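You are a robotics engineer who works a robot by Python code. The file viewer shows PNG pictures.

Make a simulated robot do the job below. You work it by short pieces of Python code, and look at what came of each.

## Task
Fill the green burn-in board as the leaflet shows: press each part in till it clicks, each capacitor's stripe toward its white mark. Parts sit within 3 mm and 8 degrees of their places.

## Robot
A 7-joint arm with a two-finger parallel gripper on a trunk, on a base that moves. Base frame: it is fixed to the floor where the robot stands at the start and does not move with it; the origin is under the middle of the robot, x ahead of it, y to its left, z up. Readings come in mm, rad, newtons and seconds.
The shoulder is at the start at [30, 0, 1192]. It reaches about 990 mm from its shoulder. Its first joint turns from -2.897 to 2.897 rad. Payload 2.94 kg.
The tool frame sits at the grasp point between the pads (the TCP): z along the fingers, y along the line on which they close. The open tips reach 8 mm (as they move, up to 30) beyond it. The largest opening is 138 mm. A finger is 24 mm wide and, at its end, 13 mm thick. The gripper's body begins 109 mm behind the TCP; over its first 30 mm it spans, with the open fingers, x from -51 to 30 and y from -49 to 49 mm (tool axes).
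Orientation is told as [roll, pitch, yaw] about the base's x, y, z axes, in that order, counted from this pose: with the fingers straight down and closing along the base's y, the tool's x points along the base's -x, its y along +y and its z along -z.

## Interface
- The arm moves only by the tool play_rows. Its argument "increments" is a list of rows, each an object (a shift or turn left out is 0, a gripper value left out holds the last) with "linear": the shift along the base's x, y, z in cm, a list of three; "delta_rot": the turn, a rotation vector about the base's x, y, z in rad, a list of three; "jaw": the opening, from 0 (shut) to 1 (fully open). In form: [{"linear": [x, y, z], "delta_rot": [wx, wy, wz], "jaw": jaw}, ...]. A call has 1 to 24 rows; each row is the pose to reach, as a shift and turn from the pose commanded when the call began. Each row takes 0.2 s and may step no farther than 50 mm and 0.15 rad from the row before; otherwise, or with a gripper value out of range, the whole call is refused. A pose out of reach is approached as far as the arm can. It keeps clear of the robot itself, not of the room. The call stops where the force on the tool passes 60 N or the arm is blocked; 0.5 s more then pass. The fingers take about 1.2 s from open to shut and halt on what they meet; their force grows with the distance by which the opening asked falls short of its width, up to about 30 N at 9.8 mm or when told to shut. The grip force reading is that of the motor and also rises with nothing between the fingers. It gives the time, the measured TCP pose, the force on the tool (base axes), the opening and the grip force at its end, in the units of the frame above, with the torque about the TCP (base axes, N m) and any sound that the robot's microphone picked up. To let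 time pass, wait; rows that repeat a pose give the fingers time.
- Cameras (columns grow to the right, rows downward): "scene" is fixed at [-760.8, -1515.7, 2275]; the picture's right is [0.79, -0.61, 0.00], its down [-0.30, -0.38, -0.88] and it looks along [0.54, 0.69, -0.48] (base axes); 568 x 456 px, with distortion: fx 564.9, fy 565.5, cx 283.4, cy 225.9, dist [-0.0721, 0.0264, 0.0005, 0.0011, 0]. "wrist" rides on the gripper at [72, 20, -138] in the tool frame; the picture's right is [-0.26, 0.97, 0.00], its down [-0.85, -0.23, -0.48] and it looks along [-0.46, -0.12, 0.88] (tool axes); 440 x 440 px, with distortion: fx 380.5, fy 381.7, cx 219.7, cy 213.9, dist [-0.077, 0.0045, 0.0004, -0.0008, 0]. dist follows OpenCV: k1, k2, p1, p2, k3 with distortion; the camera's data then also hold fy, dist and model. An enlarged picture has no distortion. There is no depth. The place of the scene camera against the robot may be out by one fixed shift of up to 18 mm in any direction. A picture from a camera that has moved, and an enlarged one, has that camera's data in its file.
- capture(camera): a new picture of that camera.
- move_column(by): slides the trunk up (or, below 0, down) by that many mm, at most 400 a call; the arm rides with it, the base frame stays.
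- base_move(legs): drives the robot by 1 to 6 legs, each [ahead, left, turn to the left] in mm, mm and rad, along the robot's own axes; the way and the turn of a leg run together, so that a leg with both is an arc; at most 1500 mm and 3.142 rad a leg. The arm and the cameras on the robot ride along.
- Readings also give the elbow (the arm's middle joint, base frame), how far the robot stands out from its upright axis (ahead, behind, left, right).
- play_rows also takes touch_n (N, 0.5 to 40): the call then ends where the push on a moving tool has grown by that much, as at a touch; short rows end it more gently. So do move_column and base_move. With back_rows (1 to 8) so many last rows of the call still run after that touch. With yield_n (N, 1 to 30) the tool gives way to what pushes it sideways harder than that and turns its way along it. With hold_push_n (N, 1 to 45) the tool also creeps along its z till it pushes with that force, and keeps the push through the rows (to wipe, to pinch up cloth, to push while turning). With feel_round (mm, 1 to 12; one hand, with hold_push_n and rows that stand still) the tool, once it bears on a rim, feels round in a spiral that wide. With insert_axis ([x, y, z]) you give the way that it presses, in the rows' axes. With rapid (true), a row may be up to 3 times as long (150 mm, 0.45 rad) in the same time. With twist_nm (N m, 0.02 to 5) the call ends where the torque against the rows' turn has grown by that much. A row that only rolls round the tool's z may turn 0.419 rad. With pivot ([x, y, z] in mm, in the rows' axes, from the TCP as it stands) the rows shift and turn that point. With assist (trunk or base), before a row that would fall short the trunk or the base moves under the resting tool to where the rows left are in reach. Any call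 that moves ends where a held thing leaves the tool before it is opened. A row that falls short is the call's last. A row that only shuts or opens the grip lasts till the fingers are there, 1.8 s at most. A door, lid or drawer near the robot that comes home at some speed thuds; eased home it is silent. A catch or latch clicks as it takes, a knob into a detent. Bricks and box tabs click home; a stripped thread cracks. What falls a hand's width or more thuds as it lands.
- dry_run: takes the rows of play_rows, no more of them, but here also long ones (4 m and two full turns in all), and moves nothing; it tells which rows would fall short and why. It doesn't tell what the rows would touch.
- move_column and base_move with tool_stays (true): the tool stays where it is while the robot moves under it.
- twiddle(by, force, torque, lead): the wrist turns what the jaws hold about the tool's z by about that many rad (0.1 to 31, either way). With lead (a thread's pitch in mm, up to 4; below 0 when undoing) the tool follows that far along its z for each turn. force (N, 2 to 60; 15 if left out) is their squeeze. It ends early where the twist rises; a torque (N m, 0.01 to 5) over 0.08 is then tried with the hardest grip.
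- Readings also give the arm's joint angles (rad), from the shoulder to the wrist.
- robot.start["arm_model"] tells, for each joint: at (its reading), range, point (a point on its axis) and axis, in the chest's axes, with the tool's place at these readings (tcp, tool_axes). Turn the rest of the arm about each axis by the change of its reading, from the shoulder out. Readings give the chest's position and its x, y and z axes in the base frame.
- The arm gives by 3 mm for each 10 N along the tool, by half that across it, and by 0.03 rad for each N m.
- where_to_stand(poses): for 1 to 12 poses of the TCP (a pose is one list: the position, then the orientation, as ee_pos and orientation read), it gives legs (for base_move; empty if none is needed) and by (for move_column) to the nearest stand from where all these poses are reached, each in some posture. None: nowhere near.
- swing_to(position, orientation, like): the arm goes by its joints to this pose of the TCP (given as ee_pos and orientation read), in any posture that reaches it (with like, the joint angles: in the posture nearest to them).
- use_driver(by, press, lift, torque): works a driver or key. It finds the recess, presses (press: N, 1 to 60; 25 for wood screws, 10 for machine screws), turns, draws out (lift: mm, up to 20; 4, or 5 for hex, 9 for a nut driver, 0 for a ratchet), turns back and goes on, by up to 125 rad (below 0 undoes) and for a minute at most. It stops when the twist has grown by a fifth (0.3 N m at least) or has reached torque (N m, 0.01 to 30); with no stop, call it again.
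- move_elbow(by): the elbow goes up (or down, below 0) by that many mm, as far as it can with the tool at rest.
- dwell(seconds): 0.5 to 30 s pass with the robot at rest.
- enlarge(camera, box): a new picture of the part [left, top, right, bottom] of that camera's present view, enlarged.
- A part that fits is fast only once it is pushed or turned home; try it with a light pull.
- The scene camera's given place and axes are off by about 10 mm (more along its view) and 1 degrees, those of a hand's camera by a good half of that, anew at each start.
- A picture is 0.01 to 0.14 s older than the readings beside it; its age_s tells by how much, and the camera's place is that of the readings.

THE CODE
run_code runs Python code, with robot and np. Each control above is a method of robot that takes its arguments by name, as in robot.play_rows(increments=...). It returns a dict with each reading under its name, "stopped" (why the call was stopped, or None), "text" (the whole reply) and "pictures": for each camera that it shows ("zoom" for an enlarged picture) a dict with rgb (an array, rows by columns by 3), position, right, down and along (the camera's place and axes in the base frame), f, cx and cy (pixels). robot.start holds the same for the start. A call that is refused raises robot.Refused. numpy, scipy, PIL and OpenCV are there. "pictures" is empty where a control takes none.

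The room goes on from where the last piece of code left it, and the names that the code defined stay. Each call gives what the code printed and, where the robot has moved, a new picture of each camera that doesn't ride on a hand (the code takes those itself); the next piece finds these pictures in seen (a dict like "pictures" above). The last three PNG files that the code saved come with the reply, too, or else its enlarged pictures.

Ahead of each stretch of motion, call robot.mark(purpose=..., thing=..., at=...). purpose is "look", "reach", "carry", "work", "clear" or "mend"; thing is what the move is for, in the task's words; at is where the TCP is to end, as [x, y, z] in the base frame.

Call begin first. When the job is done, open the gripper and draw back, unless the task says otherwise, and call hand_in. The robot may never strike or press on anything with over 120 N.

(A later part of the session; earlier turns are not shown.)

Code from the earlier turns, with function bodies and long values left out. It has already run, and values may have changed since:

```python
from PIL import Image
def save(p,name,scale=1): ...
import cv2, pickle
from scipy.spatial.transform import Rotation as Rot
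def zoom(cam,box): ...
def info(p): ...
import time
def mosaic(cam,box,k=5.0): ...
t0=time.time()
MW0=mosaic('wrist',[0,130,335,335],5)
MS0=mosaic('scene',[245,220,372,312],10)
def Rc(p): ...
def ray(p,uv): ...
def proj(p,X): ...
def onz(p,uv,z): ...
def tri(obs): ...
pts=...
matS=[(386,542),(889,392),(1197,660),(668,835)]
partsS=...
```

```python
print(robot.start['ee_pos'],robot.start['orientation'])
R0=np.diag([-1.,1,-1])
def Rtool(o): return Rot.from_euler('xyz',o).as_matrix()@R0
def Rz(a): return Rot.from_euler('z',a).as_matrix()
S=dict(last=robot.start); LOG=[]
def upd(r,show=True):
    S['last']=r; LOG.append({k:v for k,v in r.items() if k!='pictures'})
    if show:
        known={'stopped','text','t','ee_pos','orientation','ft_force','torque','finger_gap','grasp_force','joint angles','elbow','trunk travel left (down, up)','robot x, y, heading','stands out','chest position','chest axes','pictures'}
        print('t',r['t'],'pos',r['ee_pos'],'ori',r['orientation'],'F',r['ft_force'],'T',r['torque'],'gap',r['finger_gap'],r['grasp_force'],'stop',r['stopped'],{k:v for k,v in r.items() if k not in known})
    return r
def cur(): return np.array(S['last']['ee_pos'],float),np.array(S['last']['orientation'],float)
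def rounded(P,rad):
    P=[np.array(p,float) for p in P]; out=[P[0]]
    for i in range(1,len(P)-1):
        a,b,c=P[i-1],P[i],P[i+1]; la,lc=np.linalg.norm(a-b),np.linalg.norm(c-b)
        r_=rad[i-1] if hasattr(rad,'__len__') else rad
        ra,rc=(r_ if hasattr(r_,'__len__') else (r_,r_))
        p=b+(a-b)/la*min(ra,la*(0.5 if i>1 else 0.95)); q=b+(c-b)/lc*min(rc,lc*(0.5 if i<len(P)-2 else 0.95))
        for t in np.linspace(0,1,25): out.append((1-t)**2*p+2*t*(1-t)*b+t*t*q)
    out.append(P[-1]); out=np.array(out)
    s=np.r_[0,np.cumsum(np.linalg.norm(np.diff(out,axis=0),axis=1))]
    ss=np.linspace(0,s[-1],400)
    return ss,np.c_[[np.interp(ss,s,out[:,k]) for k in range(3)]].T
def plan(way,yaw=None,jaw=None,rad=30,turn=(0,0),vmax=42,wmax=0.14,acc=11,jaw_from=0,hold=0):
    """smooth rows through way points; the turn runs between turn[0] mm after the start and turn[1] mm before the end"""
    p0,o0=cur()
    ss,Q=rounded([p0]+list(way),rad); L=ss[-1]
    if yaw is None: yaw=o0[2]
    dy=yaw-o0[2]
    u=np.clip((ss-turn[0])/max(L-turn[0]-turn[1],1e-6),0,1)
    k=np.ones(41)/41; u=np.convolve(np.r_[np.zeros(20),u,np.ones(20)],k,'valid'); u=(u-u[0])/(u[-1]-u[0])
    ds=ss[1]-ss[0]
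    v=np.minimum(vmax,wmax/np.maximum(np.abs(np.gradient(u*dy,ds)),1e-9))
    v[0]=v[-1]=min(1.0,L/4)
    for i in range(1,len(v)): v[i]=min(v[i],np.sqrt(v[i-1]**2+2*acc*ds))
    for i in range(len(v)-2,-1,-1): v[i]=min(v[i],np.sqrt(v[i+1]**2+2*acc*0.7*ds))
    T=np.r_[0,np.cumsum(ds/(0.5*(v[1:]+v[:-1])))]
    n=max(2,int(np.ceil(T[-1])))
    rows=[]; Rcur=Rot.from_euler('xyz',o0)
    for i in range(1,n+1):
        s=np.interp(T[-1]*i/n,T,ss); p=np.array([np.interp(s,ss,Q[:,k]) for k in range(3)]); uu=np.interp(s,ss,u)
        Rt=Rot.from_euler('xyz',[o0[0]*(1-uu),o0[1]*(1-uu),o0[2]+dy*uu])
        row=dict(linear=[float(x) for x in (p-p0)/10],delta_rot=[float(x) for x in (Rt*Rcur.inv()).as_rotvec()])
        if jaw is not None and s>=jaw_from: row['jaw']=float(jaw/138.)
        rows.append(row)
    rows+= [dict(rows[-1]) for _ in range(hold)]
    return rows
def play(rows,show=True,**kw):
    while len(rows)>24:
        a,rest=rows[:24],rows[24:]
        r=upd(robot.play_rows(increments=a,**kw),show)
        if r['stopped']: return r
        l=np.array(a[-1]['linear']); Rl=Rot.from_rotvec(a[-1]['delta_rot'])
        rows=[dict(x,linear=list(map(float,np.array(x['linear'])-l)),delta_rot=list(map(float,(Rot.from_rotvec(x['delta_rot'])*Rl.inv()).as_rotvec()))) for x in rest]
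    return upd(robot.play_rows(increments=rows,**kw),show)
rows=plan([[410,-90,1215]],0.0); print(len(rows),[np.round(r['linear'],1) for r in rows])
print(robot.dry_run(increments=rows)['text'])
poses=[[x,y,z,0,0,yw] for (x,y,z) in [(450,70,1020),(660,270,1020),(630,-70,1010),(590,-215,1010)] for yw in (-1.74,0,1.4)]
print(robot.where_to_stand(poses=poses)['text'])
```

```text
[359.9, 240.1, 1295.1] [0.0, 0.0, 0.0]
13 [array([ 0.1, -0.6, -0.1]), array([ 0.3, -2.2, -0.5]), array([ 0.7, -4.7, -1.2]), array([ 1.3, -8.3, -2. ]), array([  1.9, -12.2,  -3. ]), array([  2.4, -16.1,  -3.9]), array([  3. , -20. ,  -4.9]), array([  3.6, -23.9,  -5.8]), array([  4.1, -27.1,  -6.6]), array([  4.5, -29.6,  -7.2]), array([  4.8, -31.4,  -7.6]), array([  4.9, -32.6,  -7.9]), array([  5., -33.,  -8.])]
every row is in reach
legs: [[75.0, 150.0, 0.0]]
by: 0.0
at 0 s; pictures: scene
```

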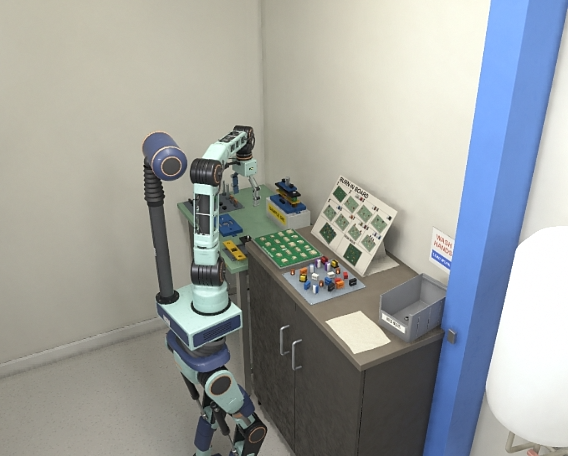

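```python
for uv in [(1505,757),(1308,773),(1502,612),(728,818),(612,362),(1498,282)]:
    X=onz(MW0,uv,987)[0]
    for z in (1025,1090):
      for yw in (-1.74,-0.17,1.4):
        p0,o0=cur()
        r=robot.dry_run(increments=[dict(linear=list((np.array([X[0],X[1],z])-p0)/10),delta_rot=[0,0,yw])])
        print(X,z,yw,r['text'],'|',robot.where_to_stand(poses=[[X[0],X[1],z,0,0,yw]])['text'].replace('\n',' '))
```

```text
[649.9 273.7 987. ] 1025 -1.74 every row is in reach | legs: [[75.0, 150.0, 0.0]] by: 0.0
[649.9 273.7 987. ] 1025 -0.17 every row is in reach | legs: [[75.0, 150.0, 0.0]] by: 0.0
[649.9 273.7 987. ] 1025 1.4 every row is in reach | legs: [[75.0, 150.0, 0.0]] by: 0.0
[649.9 273.7 987. ] 1090 -1.74 every row is in reach | legs: [[75.0, 225.0, 0.0]] by: 0.0
[649.9 273.7 987. ] 1090 -0.17 every row is in reach | legs: [[75.0, 225.0, 0.0]] by: 0.0
[649.9 273.7 987. ] 1090 1.4 every row is in reach | legs: [[75.0, 225.0, 0.0]] by: 0.0
[640.56 216.74 987.  ] 1025 -1.74 every row is in reach | legs: [[75.0, 150.0, 0.0]] by: 0.0
[640.56 216.74 987.  ] 1025 -0.17 every row is in reach | legs: [[75.0, 150.0, 0.0]] by: 0.0
[640.56 216.74 987.  ] 1025 1.4 every row is in reach | legs: [[75.0, 150.0, 0.0]] by: 0.0
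[640.56 216.74 987.  ] 1090 -1.74 every row is in reach | legs: [[75.0, 150.0, 0.0]] by: 0.0
[640.56 216.74 987.  ] 1090 -0.17 every row is in reach | legs: [[75.0, 150.0, 0.0]] by: 0.0
[640.56 216.74 987.  ] 1090 1.4 every row is in reach | legs: [[75.0, 150.0, 0.0]] by: 0.0
[599.47 281.62 987.  ] 1025 -1.74 every row is in reach | legs: [[75.0, 150.0, 0.0]] by: 0.0
[599.47 281.62 987.  ] 1025 -0.17 every row is in reach | legs: [[75.0, 150.0, 0.0]] by: 0.0
[599.47 281.62 987.  ] 1025 1.4 every row is in reach | legs: [[75.0, 150.0, 0.0]] by: 0.0
[599.47 281.62 987.  ] 1090 -1.74 every row is in reach | legs: [[75.0, 150.0, 0.0]] by: 0.0
[599.47 281.62 987.  ] 1090 -0.17 every row is in reach | legs: [[75.0, 150.0, 0.0]] by: 0.0
[599.47 281.62 987.  ] 1090 1.4 every row is in reach | legs: [[75.0, 150.0, 0.0]] by: 0.0
[611.76  46.02 987.  ] 1025 -1.74 every row is in reach | legs: [[75.0, 150.0, 0.0]] by: 0.0
[611.76  46.02 987.  ] 1025 -0.17 every row is in reach | legs: [[75.0, 150.0, 0.0]] by: 0.0
[611.76  46.02 987.  ] 1025 1.4 every row is in reach | legs: [[75.0, 150.0, 0.0]] by: 0.0
[611.76  46.02 987.  ] 1090 -1.74 every row is in reach | legs: [[75.0, 150.0, 0.0]] by: 0.0
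[611.76  46.02 987.  ] 1090 -0.17 every row is in reach | legs: [[75.0, 150.0, 0.0]] by: 0.0
[611.76  46.02 987.  ] 1090 1.4 every row is in reach | legs: [[75.0, 150.0, 0.0]] by: 0.0
[461.82  71.24 987.  ] 1025 -1.74 every row is in reach | legs: [] by: 0.0
[461.82  71.24 987.  ] 1025 -0.17 every row is in reach | legs: [] by: 0.0
[461.82  71.24 987.  ] 1025 1.4 every row is in reach | legs: [] by: 0.0
[461.82  71.24 987.  ] 1090 -1.74 every row is in reach | legs: [] by: 0.0
[461.82  71.24 987.  ] 1090 -0.17 every row is in reach | legs: [] by: 0.0
[461.82  71.24 987.  ] 1090 1.4 every row is in reach | legs: [] by: 0.0
[499.73 298.01 987.  ] 1025 -1.74 every row is in reach | legs: [] by: 0.0
[499.73 298.01 987.  ] 1025 -0.17 every row is in reach | legs: [] by: 0.0
[499.73 298.01 987.  ] 1025 1.4 every row is in reach | legs: [] by: 0.0
[499.73 298.01 987.  ] 1090 -1.74 every row is in reach | legs: [[0.0, 75.0, 0.0]] by: 0.0
[499.73 298.01 987.  ] 1090 -0.17 every row is in reach | legs: [[0.0, 75.0, 0.0]] by: 0.0
[499.73 298.01 987.  ] 1090 1.4 every row is in reach | legs: [[0.0, 75.0, 0.0]] by: 0.0
at 0 s; pictures: scene
```

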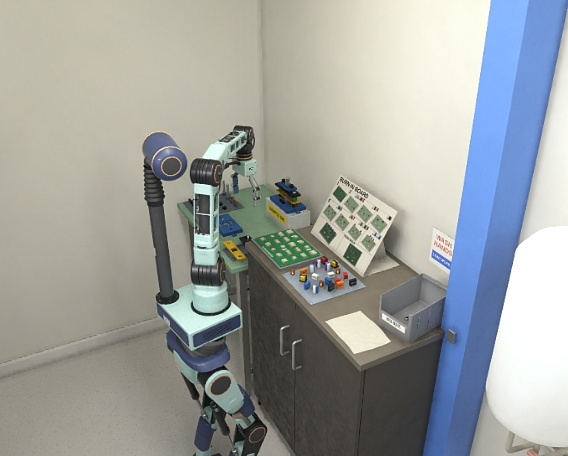

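```python
def tag(m):
    m['ee']=np.array(S['last']['ee_pos'],float); m['ori']=np.array(S['last']['orientation'],float); m['gap']=S['last']['finger_gap']; return m
tag(MW0)
robot.mark(purpose='reach',thing='white filter',at=[410,-90,1215])
r=play(plan([[410,-90,1215]],0.0))
print(r['text'])
MW1=tag(mosaic('wrist',[0,70,440,400],4)); print(info(MW1)); save(MW1,'a.png')
```

```text
t 3.1 pos [408.9, -90.8, 1213.5] ori [0.0, 0.0, 0.0] F [0.0, 0.0, -0.1] T [-0.04, -0.01, 0.01] gap 138.2 0.0 stop None {"joints allow a turn about the tool's z of": [3.142, -2.618]}
t: 3.1
ee_pos: [408.9, -90.8, 1213.5]
orientation: [0.0, 0.0, 0.0]
ft_force: [0.0, 0.0, -0.1]
torque: [-0.04, -0.01, 0.01]
finger_gap: 138.2
grasp_force: 0.0
joint angles: [-0.342, 0.031, -0.592, 1.829, 0.019, 1.286, -0.255]
elbow: [75.3, -3.2, 1550.6]
joints allow a turn about the tool's z of: [3.142, -2.618]
trunk travel left (down, up): [-412.0, 41.0]
robot x, y, heading: [0.2, 0.3, 0.003]
stands out: [459.0, 283.0, 283.0, 283.0]
chest position: [1.1, 0.4, 1191.5]
chest axes: [[1.0, 0.0, -0.0001], [0.0, 1.0, -0.0001], [0.0001, 0.0001, 1.0]]
{'position': array([ 337.4,  -70.7, 1350.4]), 'right': array([0.26, 0.96, 0.  ]), 'down': array([ 0.85, -0.23,  0.47]), 'along': array([ 0.46, -0.12, -0.88]), 'f': 1522.0, 'cx': 919.3361350523542, 'cy': 603.8673931502972, 'rgb': (1385, 1844, 3), 'cam': 'wrist', 'n': 20, 'ee': array([ 408.9,  -90.8, 1213.5]), 'ori': array([0., 0., 0.]), 'gap': 138.2}
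at 3 s; pictures: scene, a.png
```

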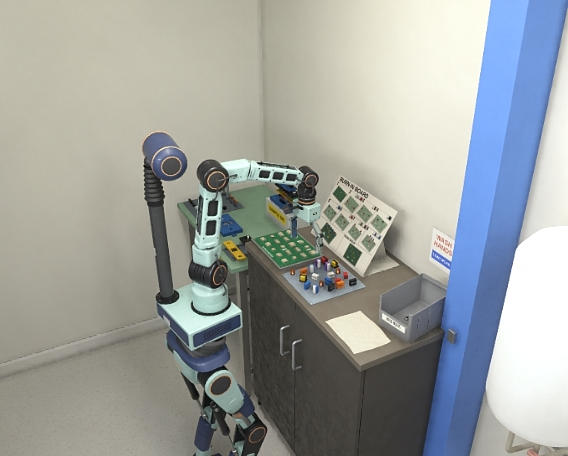

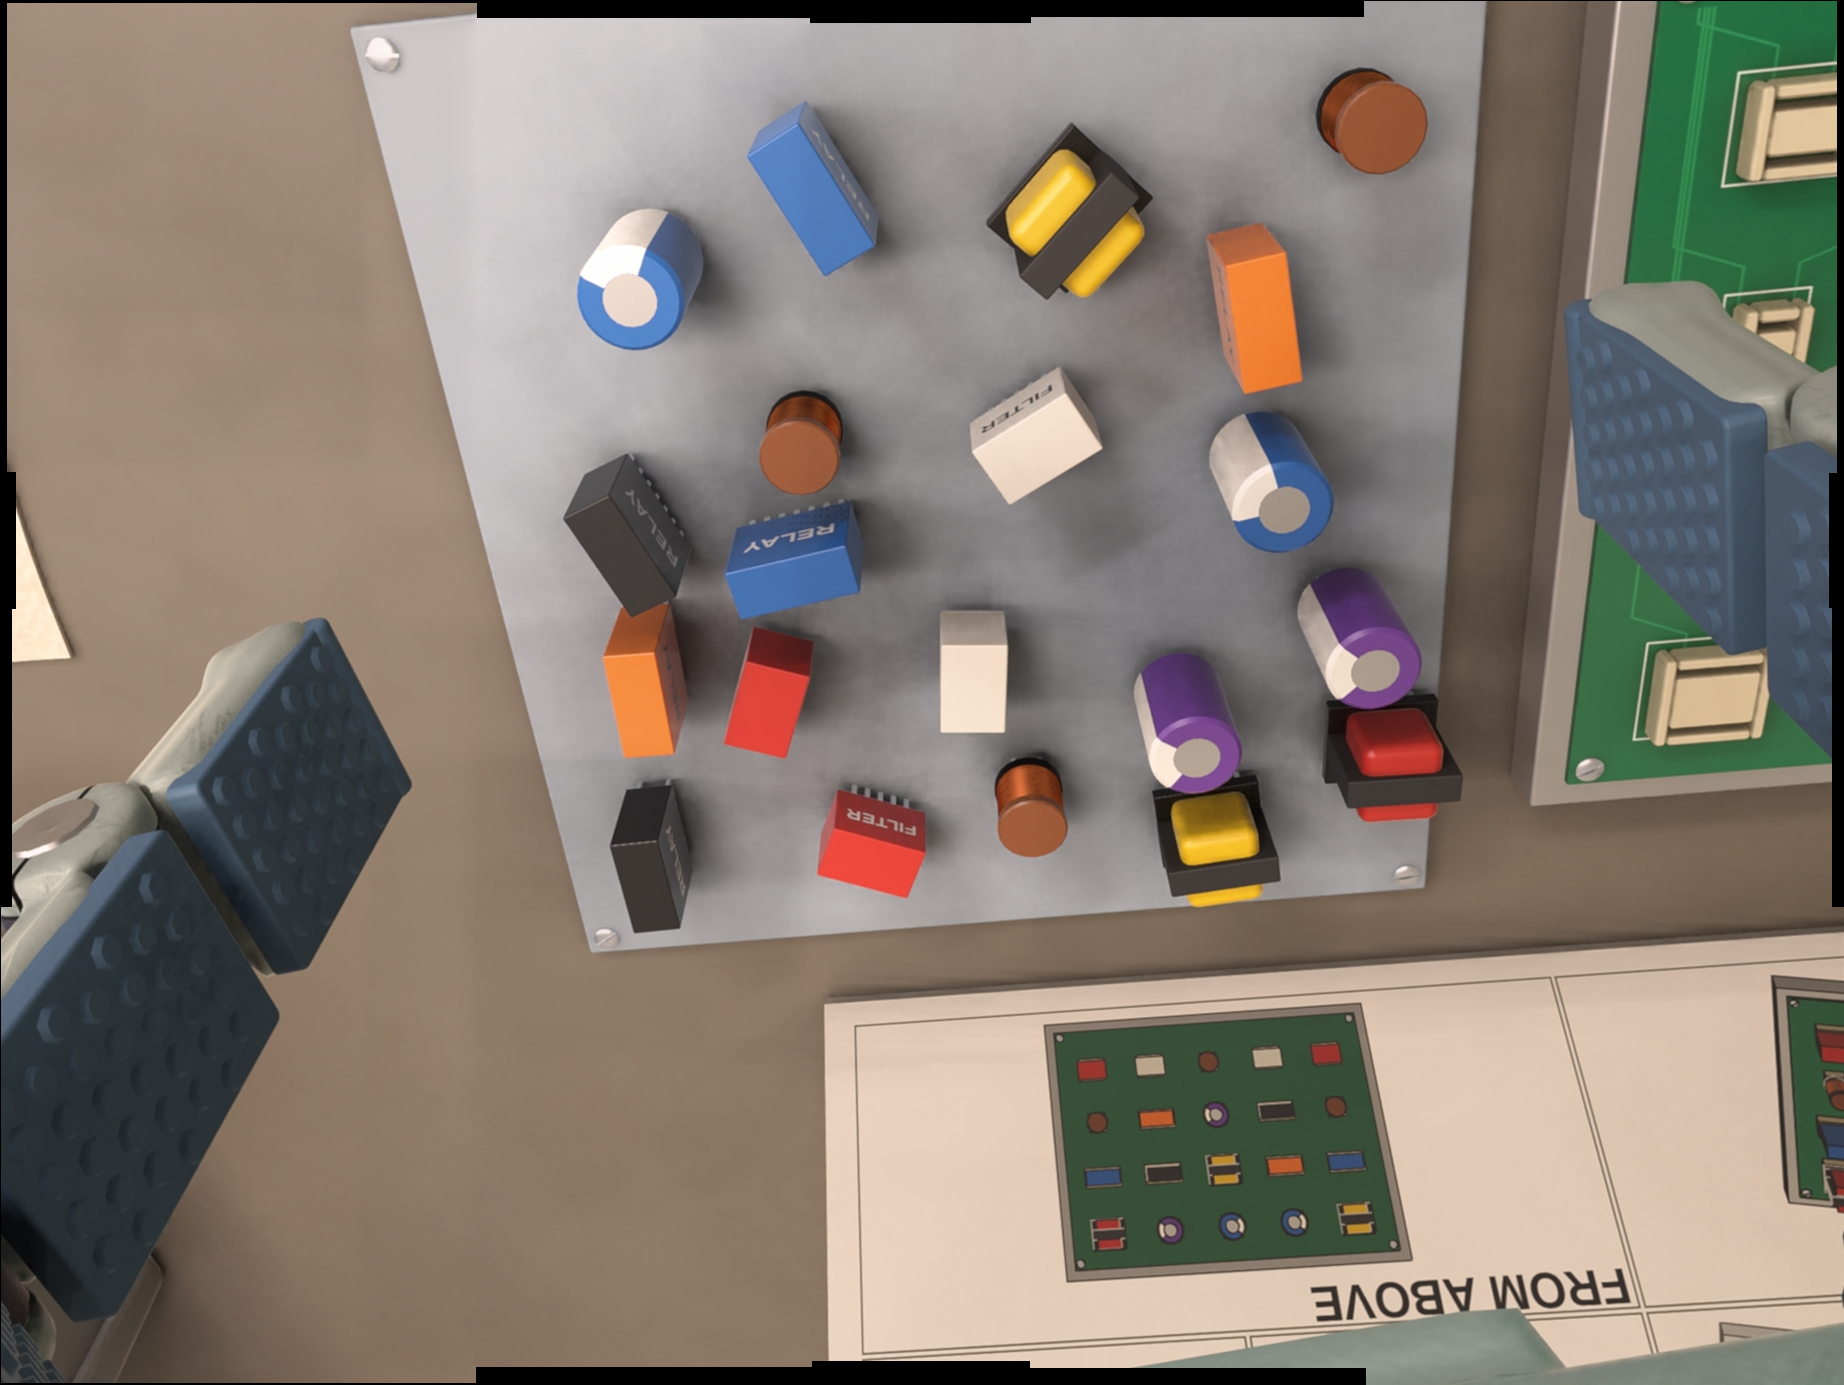

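```python
np.set_printoptions(precision=4,suppress=True,linewidth=150)
print(info(MW1))
MW1b=tag(mosaic('wrist',[80,20,440,320],5)); print(info(MW1b)); save(MW1b,'a.png')
r=robot.capture(camera='wrist'); print(info(r['pictures']['wrist']))
```

```text
{'position': array([ 337.4,  -70.7, 1350.4]), 'right': array([0.2626, 0.9649, 0.0015]), 'down': array([ 0.8491, -0.2318,  0.4747]), 'along': array([ 0.4585, -0.1234, -0.8801]), 'f': 1522.0, 'cx': 919.3361350523542, 'cy': 603.8673931502972, 'rgb': (1385, 1844, 3), 'cam': 'wrist', 'n': 20, 'ee': array([ 408.9,  -90.8, 1213.5]), 'ori': array([0., 0., 0.]), 'gap': 138.2}
{'position': array([ 337.4,  -70.7, 1350.4]), 'right': array([0.2626, 0.9649, 0.0015]), 'down': array([ 0.8491, -0.2318,  0.4747]), 'along': array([ 0.4585, -0.1234, -0.8801]), 'f': 1902.5, 'cx': 723.132239919804, 'cy': 1021.2919022911443, 'rgb': (1575, 1882, 3), 'cam': 'wrist', 'n': 20, 'ee': array([ 408.9,  -90.8, 1213.5]), 'ori': array([0., 0., 0.]), 'gap': 138.2}
{'position': array([ 337.4,  -70.7, 1350.4]), 'right': array([0.2626, 0.9649, 0.0015]), 'down': array([ 0.8491, -0.2318,  0.4747]), 'along': array([ 0.4585, -0.1234, -0.8801]), 'f': 380.5, 'cx': 219.7, 'cy': 213.9, 'fy': 381.7, 'dist': array([-0.077 ,  0.0045,  0.0004, -0.0008,  0.    ]), 'model': 'radial', 'age_s': 0.034, 'rgb': (440, 440, 3)}
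at 3 s; pictures: a.png
```

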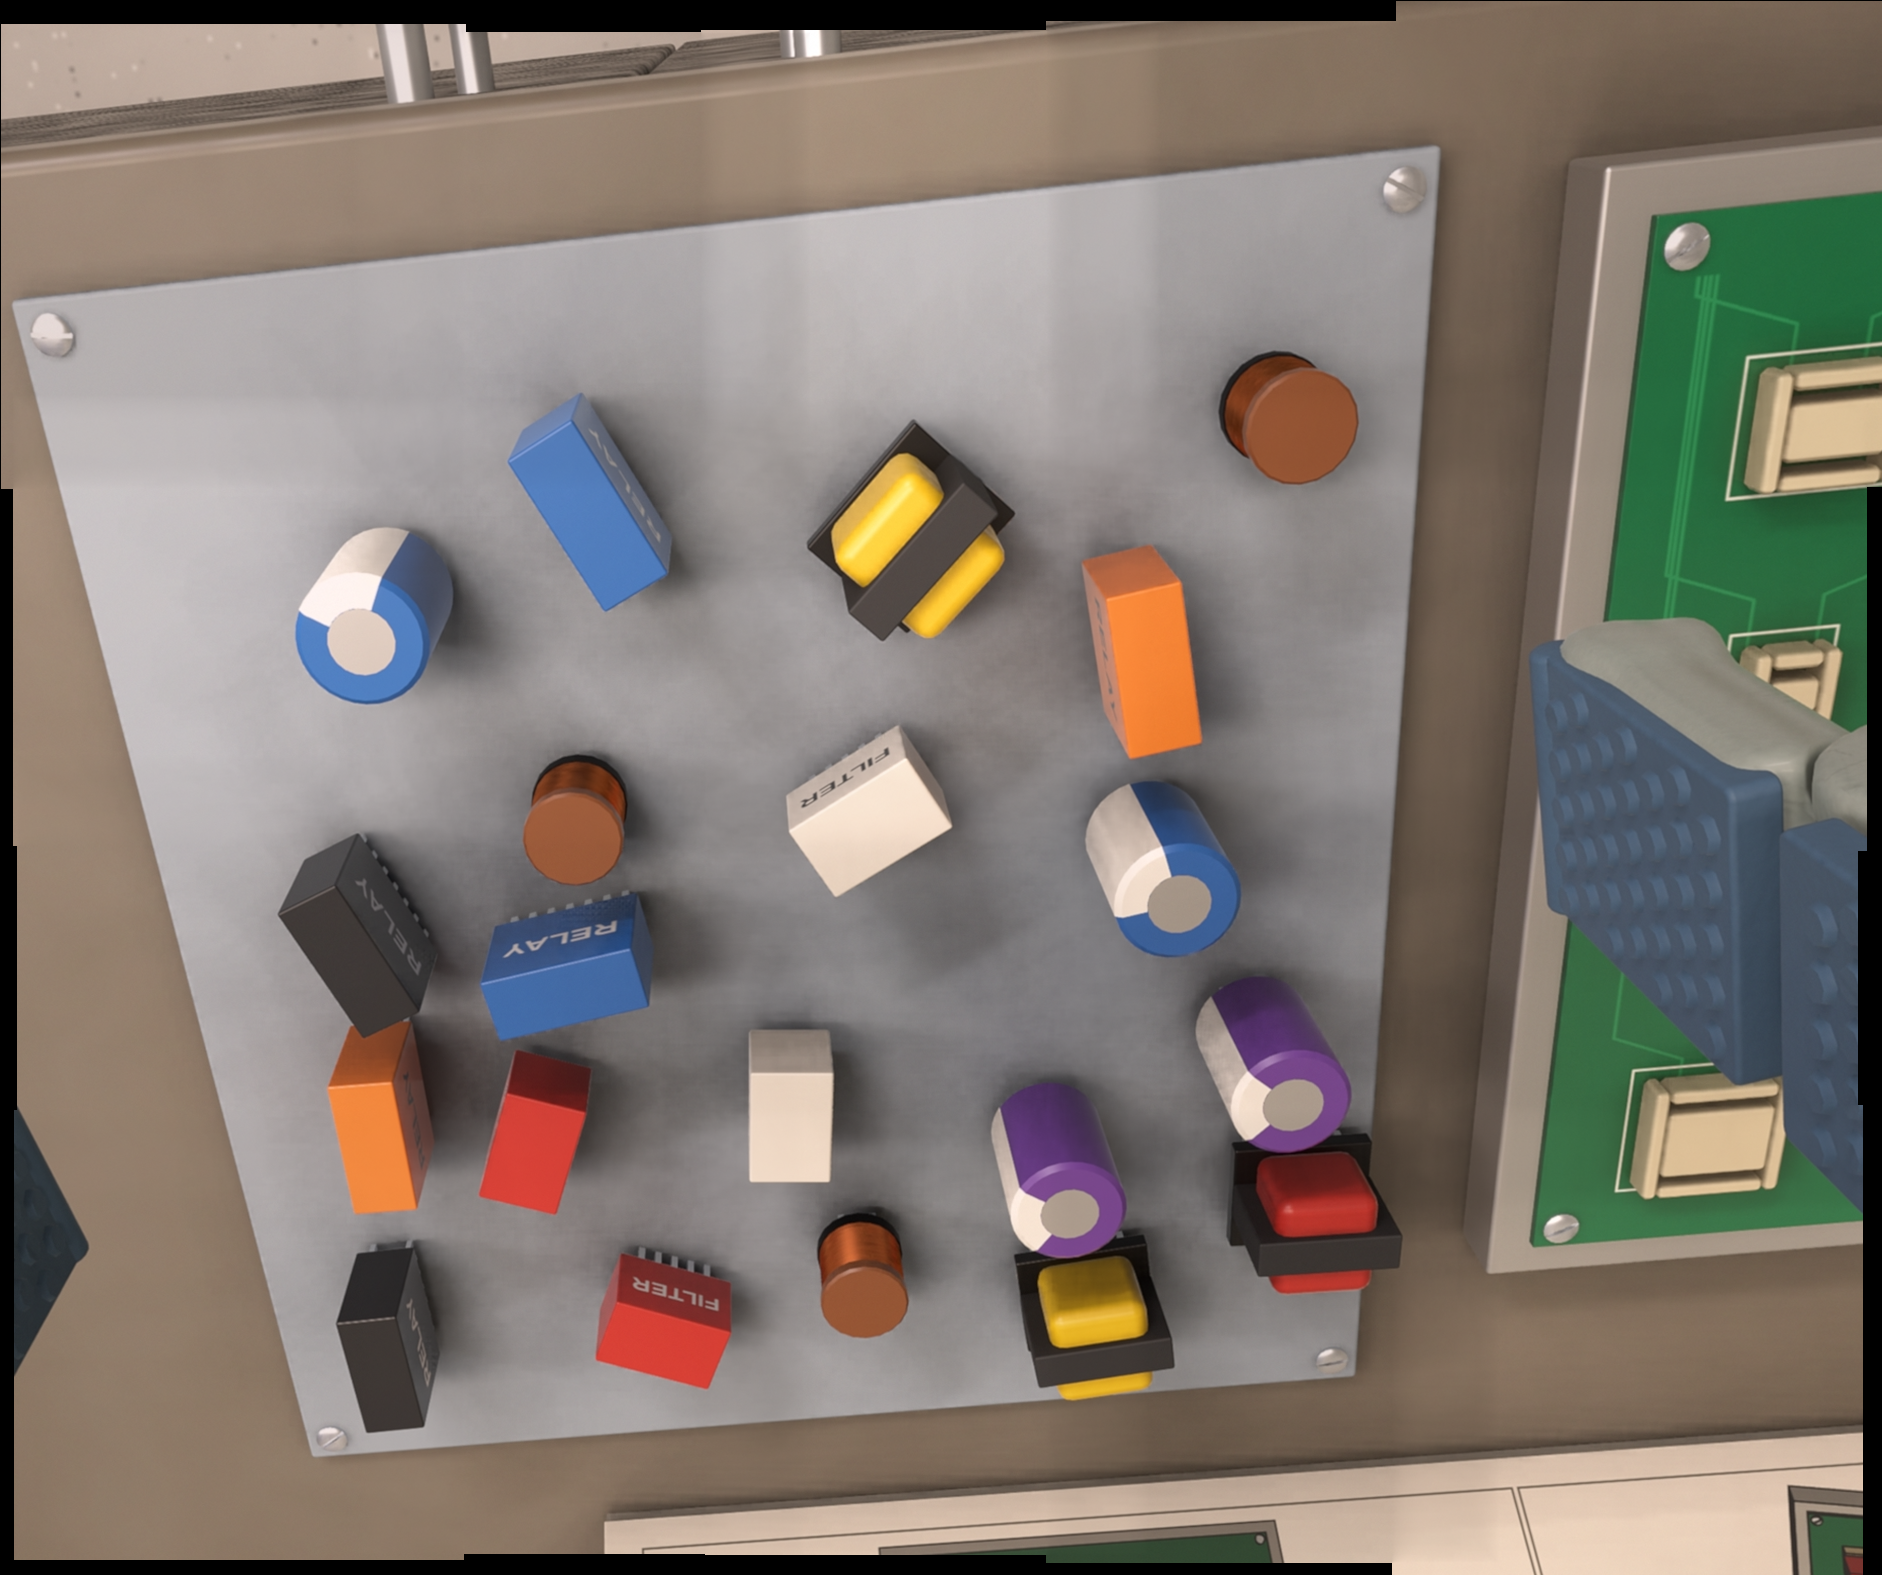

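```python
from scipy.optimize import least_squares
np.set_printoptions(precision=2,suppress=True,linewidth=150)
PT={'b_nr':((478,248),(1687,246),(365,458)),'b_nl':((1612,142),None,(96,185)),'b_fl':((1600,808),None,(467,89)),'b_fr':((657,881),(1561,1228),(757,345)),
'm_nl':((315,197),(1404,189),(386,542)),'m_fl':((563,967),(1332,1360),(889,392)),'m_fr':(None,(332,1438),(1197,660)),'m_nr':(None,(52,334),(668,835)),
's1':((552,315),(1748,357),None),'s2':((615,488),(1730,636),None),'s3':((691,483),(1839,626),None),'s4':((668,773),(1633,1071),None),
'ind1':((223,369),(1301,425),(480,497)),'o1':((112,482),(1106,598),(569,505)),'o2':((160,473),(1182,583),(551,492)),'o3':((215,571),(1202,741),(607,474)),'o4':((168,581),(1130,758),(625,486)),
'bc1':(None,(1179,904),(670,447)),'bc2':(None,(361,641),(709,651)),'pc1':(None,(1293,1105),(734,396)),'pc2':(None,(1069,1213),(828,431)),'ind2':(None,(864,1301),(934,487)),'ind3':(None,(574,837),(767,612))}
def withpose(p,pos,R):
    q=dict(p); q.update(position=np.array(pos,float),right=R[:,0],down=R[:,1],along=R[:,2]); return q
V=[MW0,MW1b,MS0]; keys=list(PT)
X0=np.array([tri([(v,uv) for v,uv in zip(V,PT[k]) if uv])[0] for k in keys])
def cams(x):
    D=Rot.from_rotvec(x[:3]).as_matrix()
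    return [withpose(V[i],V[i]['position']+x[3+6*i:6+6*i],Rc(V[i])@(D if i<2 else np.eye(3))@Rot.from_rotvec(x[6+6*i:9+6*i]).as_matrix()) for i in range(3)]
def res(x):
    C=cams(x); X=x[21:].reshape(-1,3); r=[]
    for j,k in enumerate(keys):
        for c,uv in zip(C,PT[k]):
            if uv: r+=list((proj(c,X[j])[0]-uv)/0.8)
    r+=list(x[:3]/0.01)+list(x[3:6]/0.5)+list(x[6:9]/0.001)+list(x[9:12]/0.5)+list(x[12:15]/0.001)+list(x[15:18]/20)+list(x[18:21]/0.02)
    r+=list((X[:4,2]-X[:4,2].mean())/0.1)+list((X[4:8,2]-X[4:8,2].mean())/0.1)+list((X[8:12,2]-X[8:12,2].mean())/0.1)
    return np.array(r)
sol=least_squares(res,np.r_[np.zeros(21),X0.ravel()],loss='soft_l1')
print(np.degrees(sol.x[:3]),sol.x[3:21].reshape(3,6)*[1,1,1,57.3,57.3,57.3],np.sqrt(np.mean(sol.fun**2)))
for k,X in zip(keys,sol.x[21:].reshape(-1,3)): print(k,X)
C0,C1,CS=cams(sol.x)
XP=dict(zip(keys,sol.x[21:].reshape(-1,3)))
for a,b in [('b_nr','b_nl'),('b_fr','b_fl'),('b_nr','b_fr'),('b_nl','b_fl'),('m_nr','m_nl'),('m_fr','m_fl'),('m_nr','m_fr'),('m_nl','m_fl')]:
    d=XP[b]-XP[a]; print(a,b,np.linalg.norm(d),np.degrees(np.arctan2(d[1],d[0])))
def ortho(p,org,th,z,ur,vr,s):
    """top view: columns along -v (left is +v), rows along -u (up is +u)"""
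    v=np.arange(vr[1],vr[0],-1/s); u=np.arange(ur[1],ur[0],-1/s); VV,UU=np.meshgrid(v,u)
    X=np.c_[UU.ravel(),VV.ravel(),np.zeros(UU.size)]@Rz(th).T+[org[0],org[1],z]
    uv=proj(p,X).astype(np.float32).reshape(*UU.shape,2)
    return cv2.remap(p['rgb'],uv[...,0],uv[...,1],cv2.INTER_CUBIC)
bc=np.mean([XP[k] for k in keys[:4]],0); print(bc)
```

```text
[ 0.35 -0.04 -0.18] [[  0.02   0.01  -0.22   0.02  -0.01   0.04]
 [ -0.01  -0.01   0.21  -0.02   0.01  -0.04]
 [-11.66  -4.54   6.09   0.5   -0.88  -0.05]] 0.5623807378576254
b_nr [ 409.44   68.94 1024.06]
b_nl [ 451.44  325.55 1024.06]
b_fl [ 638.72  294.8  1024.04]
b_fr [ 596.52   38.27 1024.05]
m_nl [ 391.6    30.45 1009.68]
m_fl [ 630.93   -8.59 1009.7 ]
m_fr [ 593.89 -233.03 1009.68]
m_nr [ 354.8  -194.11 1009.65]
s1 [ 429.68   78.46 1023.27]
s2 [ 477.2    74.72 1023.25]
s3 [ 480.47   93.3  1023.23]
s4 [ 562.85   54.59 1023.23]
ind1 [ 418.75    3.7  1034.29]
o1 [ 436.76  -32.09 1040.26]
o2 [ 437.4   -19.66 1040.59]
o3 [ 465.71  -20.48 1039.82]
o4 [ 465.39  -32.86 1040.07]
bc1 [ 491.43  -29.82 1047.12]
bc2 [ 409.96 -151.77 1046.97]
pc1 [ 537.5   -15.61 1047.08]
pc2 [ 550.4   -59.86 1047.06]
ind2 [ 569.68 -103.65 1034.46]
ind3 [ 456.87 -130.79 1034.24]
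b_nr b_nl 260.0238391599408 80.70327035796385
b_fr b_fl 259.9709694061686 80.65794900675141
b_nr b_fr 189.58181280653613 -9.308741370122611
b_nl b_fl 189.78746991978682 -9.324713976732445
m_nr m_nl 227.55184976895882 80.69426936018549
m_fr m_fl 227.47428049530106 80.62925215010124
m_nr m_fr 242.2340741775256 -9.245317154290612
m_nl m_fl 242.49213216709032 -9.263743515756897
[ 524.03  181.89 1024.05]
at 3 s; pictures: none, as the robot has not moved
```

```python
TH=np.radians(-9.31)
O=ortho(C0,bc,TH,1023.25,(-105,105),(-140,140),6); Image.fromarray(O).save('a.png')
# socket height from two views
for z in (1030,):
    a=ortho(C0,bc,TH,z,(-85,-45),(-125,-85),14); b=ortho(C1,bc,TH,z,(-85,-45),(-125,-85),14); c=ortho(CS,bc,TH,z,(-85,-45),(-125,-85),14)
    a2=ortho(C0,bc,TH,z,(55,95),(-125,-85),14); b2=ortho(C1,bc,TH,z,(55,95),(-125,-85),14); c2=ortho(CS,bc,TH,z,(55,95),(-125,-85),14)
    Image.fromarray(np.vstack([np.hstack([a,b,c]),np.hstack([a2,b2,c2])])).save('b.png')
```

```text
at 3 s; pictures: a.png, b.png
```

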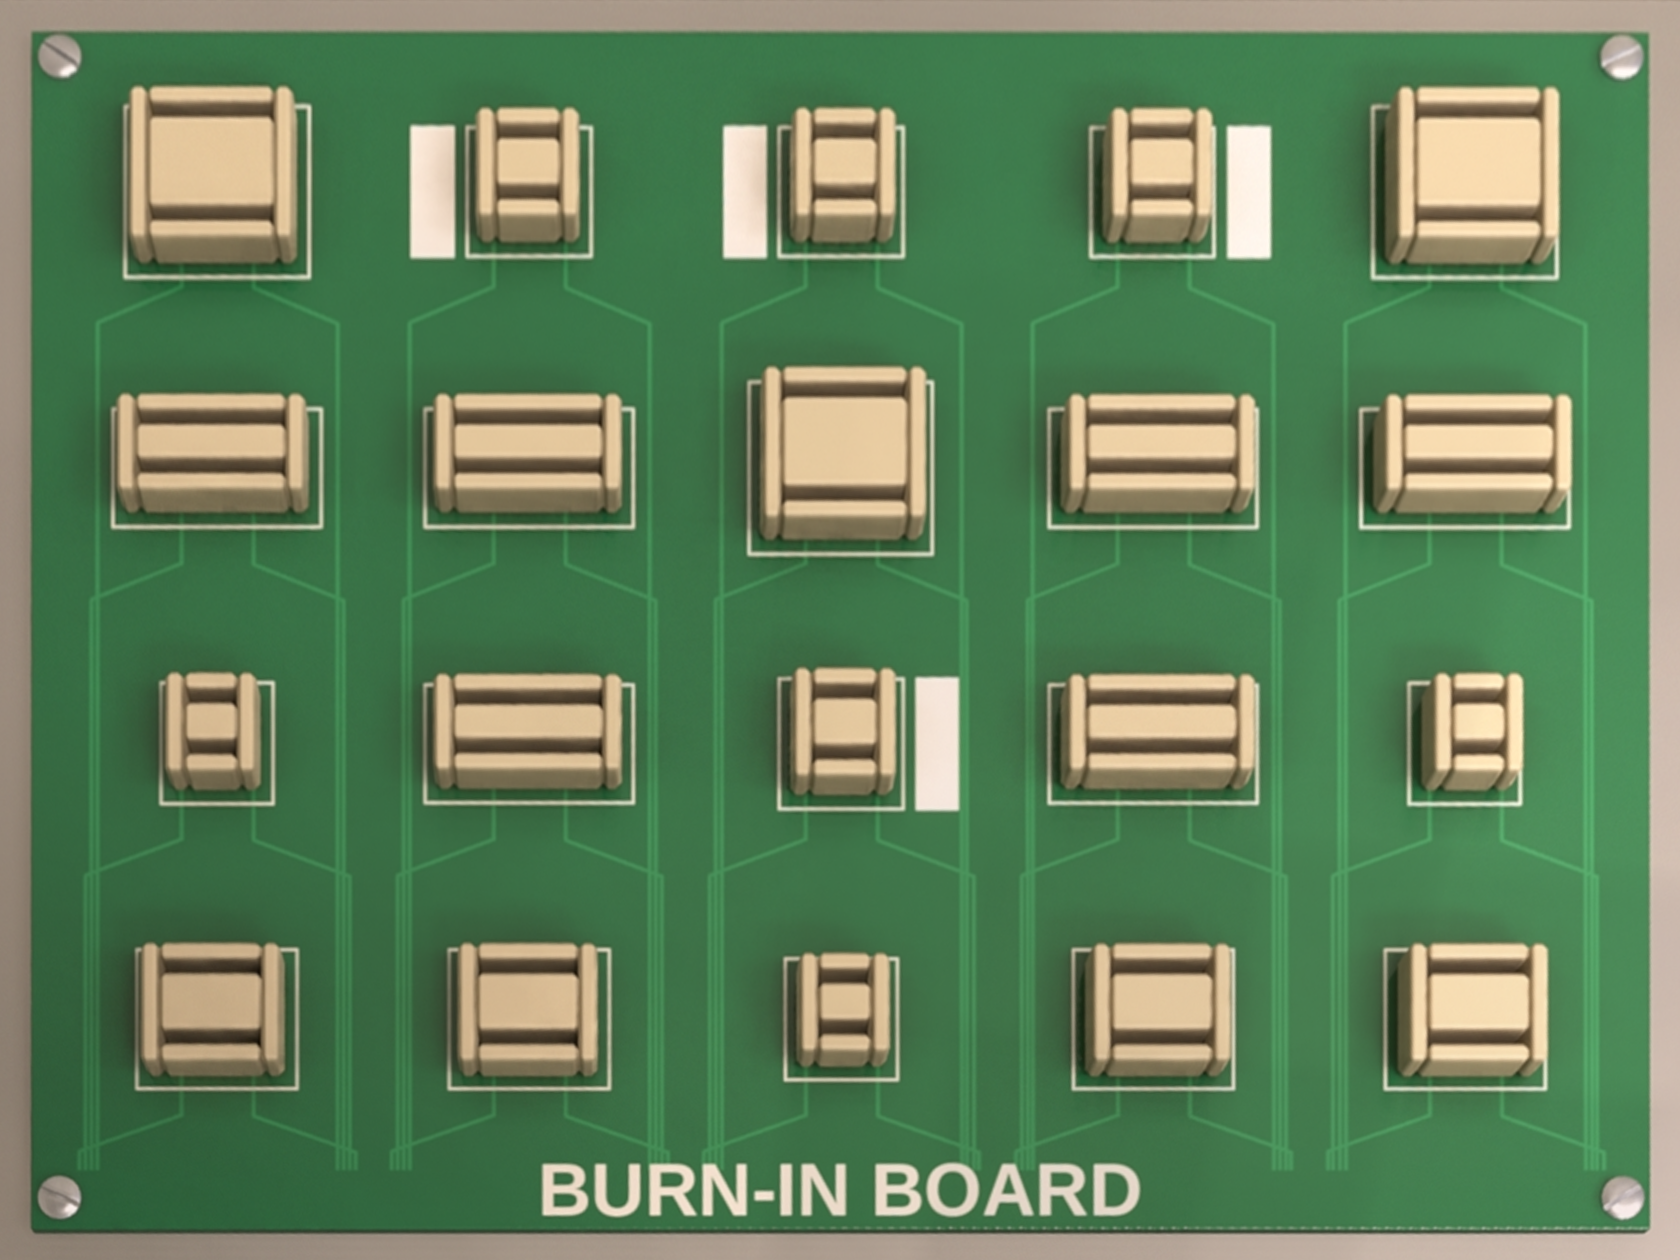

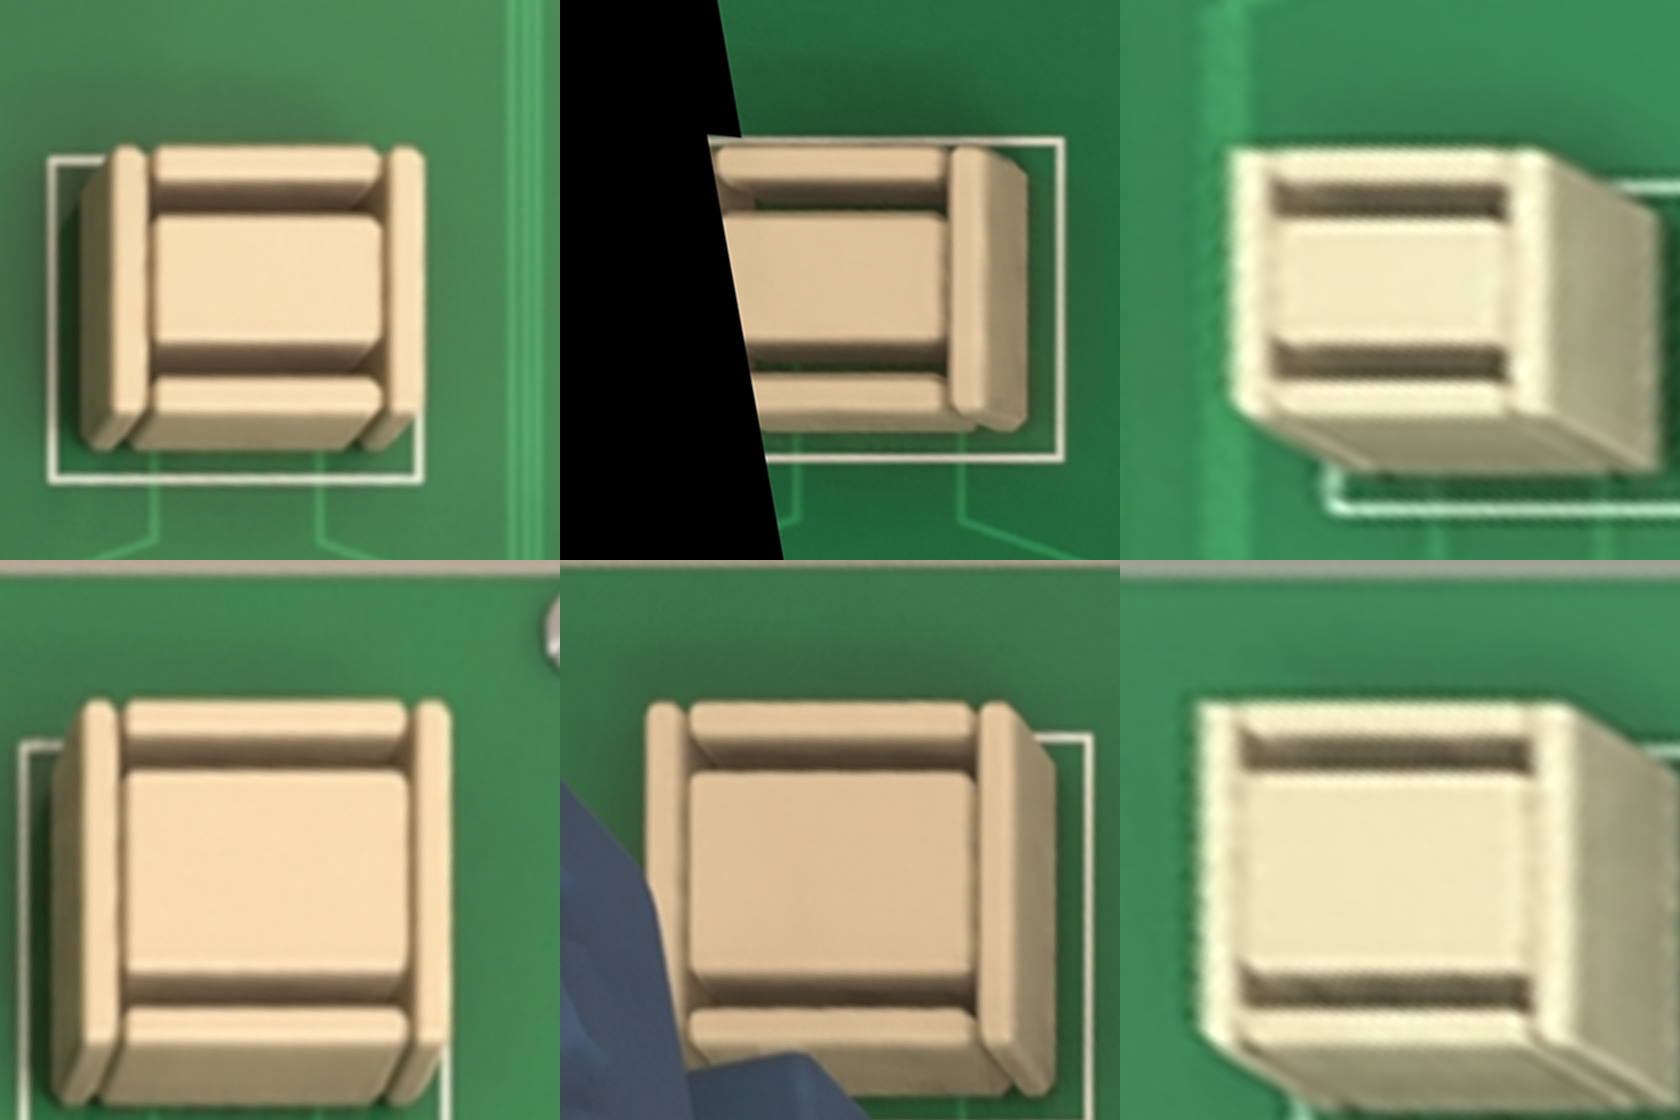

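```python
TOP=dict(w1=[(789,831),(903,762),(952,826),(836,896)],w2=[(750,1074),(833,1074),(831,1182),(749,1181)],r1=[(507,1094),(586,1113),(556,1214),(480,1195)],r2=[(618,1303),(731,1331),(709,1389),(596,1360)],
k1=[(279,913),(334,887),(418,1009),(363,1037)],k2=[(338,1324),(396,1319),(424,1426),(366,1432)],b1=[(509,461),(574,423),(668,573),(605,611)],b2=[(481,985),(632,950),(650,1005),(499,1039)],
or1=[(1106,598),(1182,583),(1202,741),(1130,758)],or2=[(329,1086),(393,1083),(417,1209),(354,1213)],yx2=[(965,483),(997,512),(882,640),(849,611)],yx1=[(1034,1356),(1169,1337),(1174,1367),(1039,1386)],rx=[(1258,1243),(1399,1235),(1400,1267),(1260,1275)])
P0={}
for k,c in TOP.items():
    X,e=tri([(C1,np.mean(c,0)),(CS,partsS[k])]); Q=onz(C1,c,X[2])
    a=(Q[1]-Q[0]+Q[2]-Q[3])/2; b=(Q[3]-Q[0]+Q[2]-Q[1])/2
    if np.linalg.norm(a)<np.linalg.norm(b): a,b=b,a
    ang=np.arctan2(a[1],a[0]); P0[k]=(Q.mean(0),ang)
    print(k,Q.mean(0),np.round(e,2),'L %.1f W %.1f long axis %.1f'%(np.linalg.norm(a),np.linalg.norm(b),np.degrees(ang)))
def crop(p,X,half,scale):
    u,v=proj(p,X)[0]; M=np.array([[scale,0,-scale*(u-half)],[0,scale,-scale*(v-half)]])
    q=dict(p); q.update(rgb=cv2.warpAffine(p['rgb'],M,(int(2*half*scale),)*2,flags=cv2.INTER_CUBIC),f=p['f']*scale,cx=scale*(p['cx']-u+half),cy=scale*(p['cy']-v+half)); return q
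KS=np.array([[564.9,0,283.4],[0,565.5,225.9],[0,0,1]]); DS=np.array([-0.0721,0.0264,0.0005,0.0011,0])
KW=np.array([[380.5,0,219.7],[0,381.7,213.9],[0,0,1]]); DW=np.array([-0.077,0.0045,0.0004,-0.0008,0])
def rawpx(p,X,K,D):
    q=(np.atleast_2d(X)-p['position'])@Rc(p); return cv2.projectPoints(q,np.zeros(3),np.zeros(3),K,D)[0][:,0]
def szoom(X,w=24):
    u,v=rawpx(CS,X,KS,DS)[0]; z=zoom('scene',[u-w/2,v-w*0.4,u+w/2,v+w*0.4]); return withpose(z,CS['position'],Rc(CS))
IZ={k:szoom(XP[k]-[0,0,15],14) for k in ('ind1','ind2','ind3')}
print(IZ['ind1']['f'])
Image.fromarray(np.hstack([IZ[k]['rgb'] for k in IZ])).save('a.png')
XZ={k:szoom(P0[k][0]-[0,0,17],18) for k in ('yx1','yx2','rx')}
Image.fromarray(np.hstack([XZ[k]['rgb'] for k in XZ])).save('b.png')
```

```text
w1 [ 469.42  -79.3  1033.5 ] [0. 0.] L 24.2 W 15.4 long axis 108.6
w2 [ 526.6  -108.22 1033.31] [0.04 0.04] L 24.4 W 16.1 long axis -14.8
r1 [ 519.95 -159.03 1032.13] [0.12 0.12] L 24.4 W 15.7 long axis -31.1
r2 [ 570.32 -146.37 1034.17] [0.34 0.34] L 24.4 W 15.6 long axis 57.5
k1 [ 467.42 -176.34 1040.37] [0.12 0.12] L 28.1 W 11.8 long axis 12.5
k2 [ 558.27 -203.02 1040.21] [0.06 0.06] L 27.9 W 12.1 long axis -8.0
b1 [ 402.04 -110.75 1040.3 ] [0.09 0.09] L 28.2 W 12.2 long axis 16.1
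b2 [ 483.87 -140.34 1040.52] [0.12 0.12] L 28.8 W 11.6 long axis 89.2
or1 [ 451.19  -26.33 1040.37] [0.13 0.13] L 28.4 W 12.5 long axis -1.5
or2 [ 506.32 -185.86 1039.95] [0.28 0.28] L 28.6 W 12.3 long axis -10.6
yx2 [ 423.06  -60.23 1040.2 ] [0.21 0.21] L 27.6 W 7.3 long axis -55.4
yx1 [ 591.67  -59.25 1041.76] [0.21 0.21] L 27.4 W 7.8 long axis 85.2
rx [ 575.31  -12.47 1044.16] [0.64 0.64] L 27.2 W 7.7 long axis 79.0
8585.8
at 3 s; pictures: a.png, b.png
```

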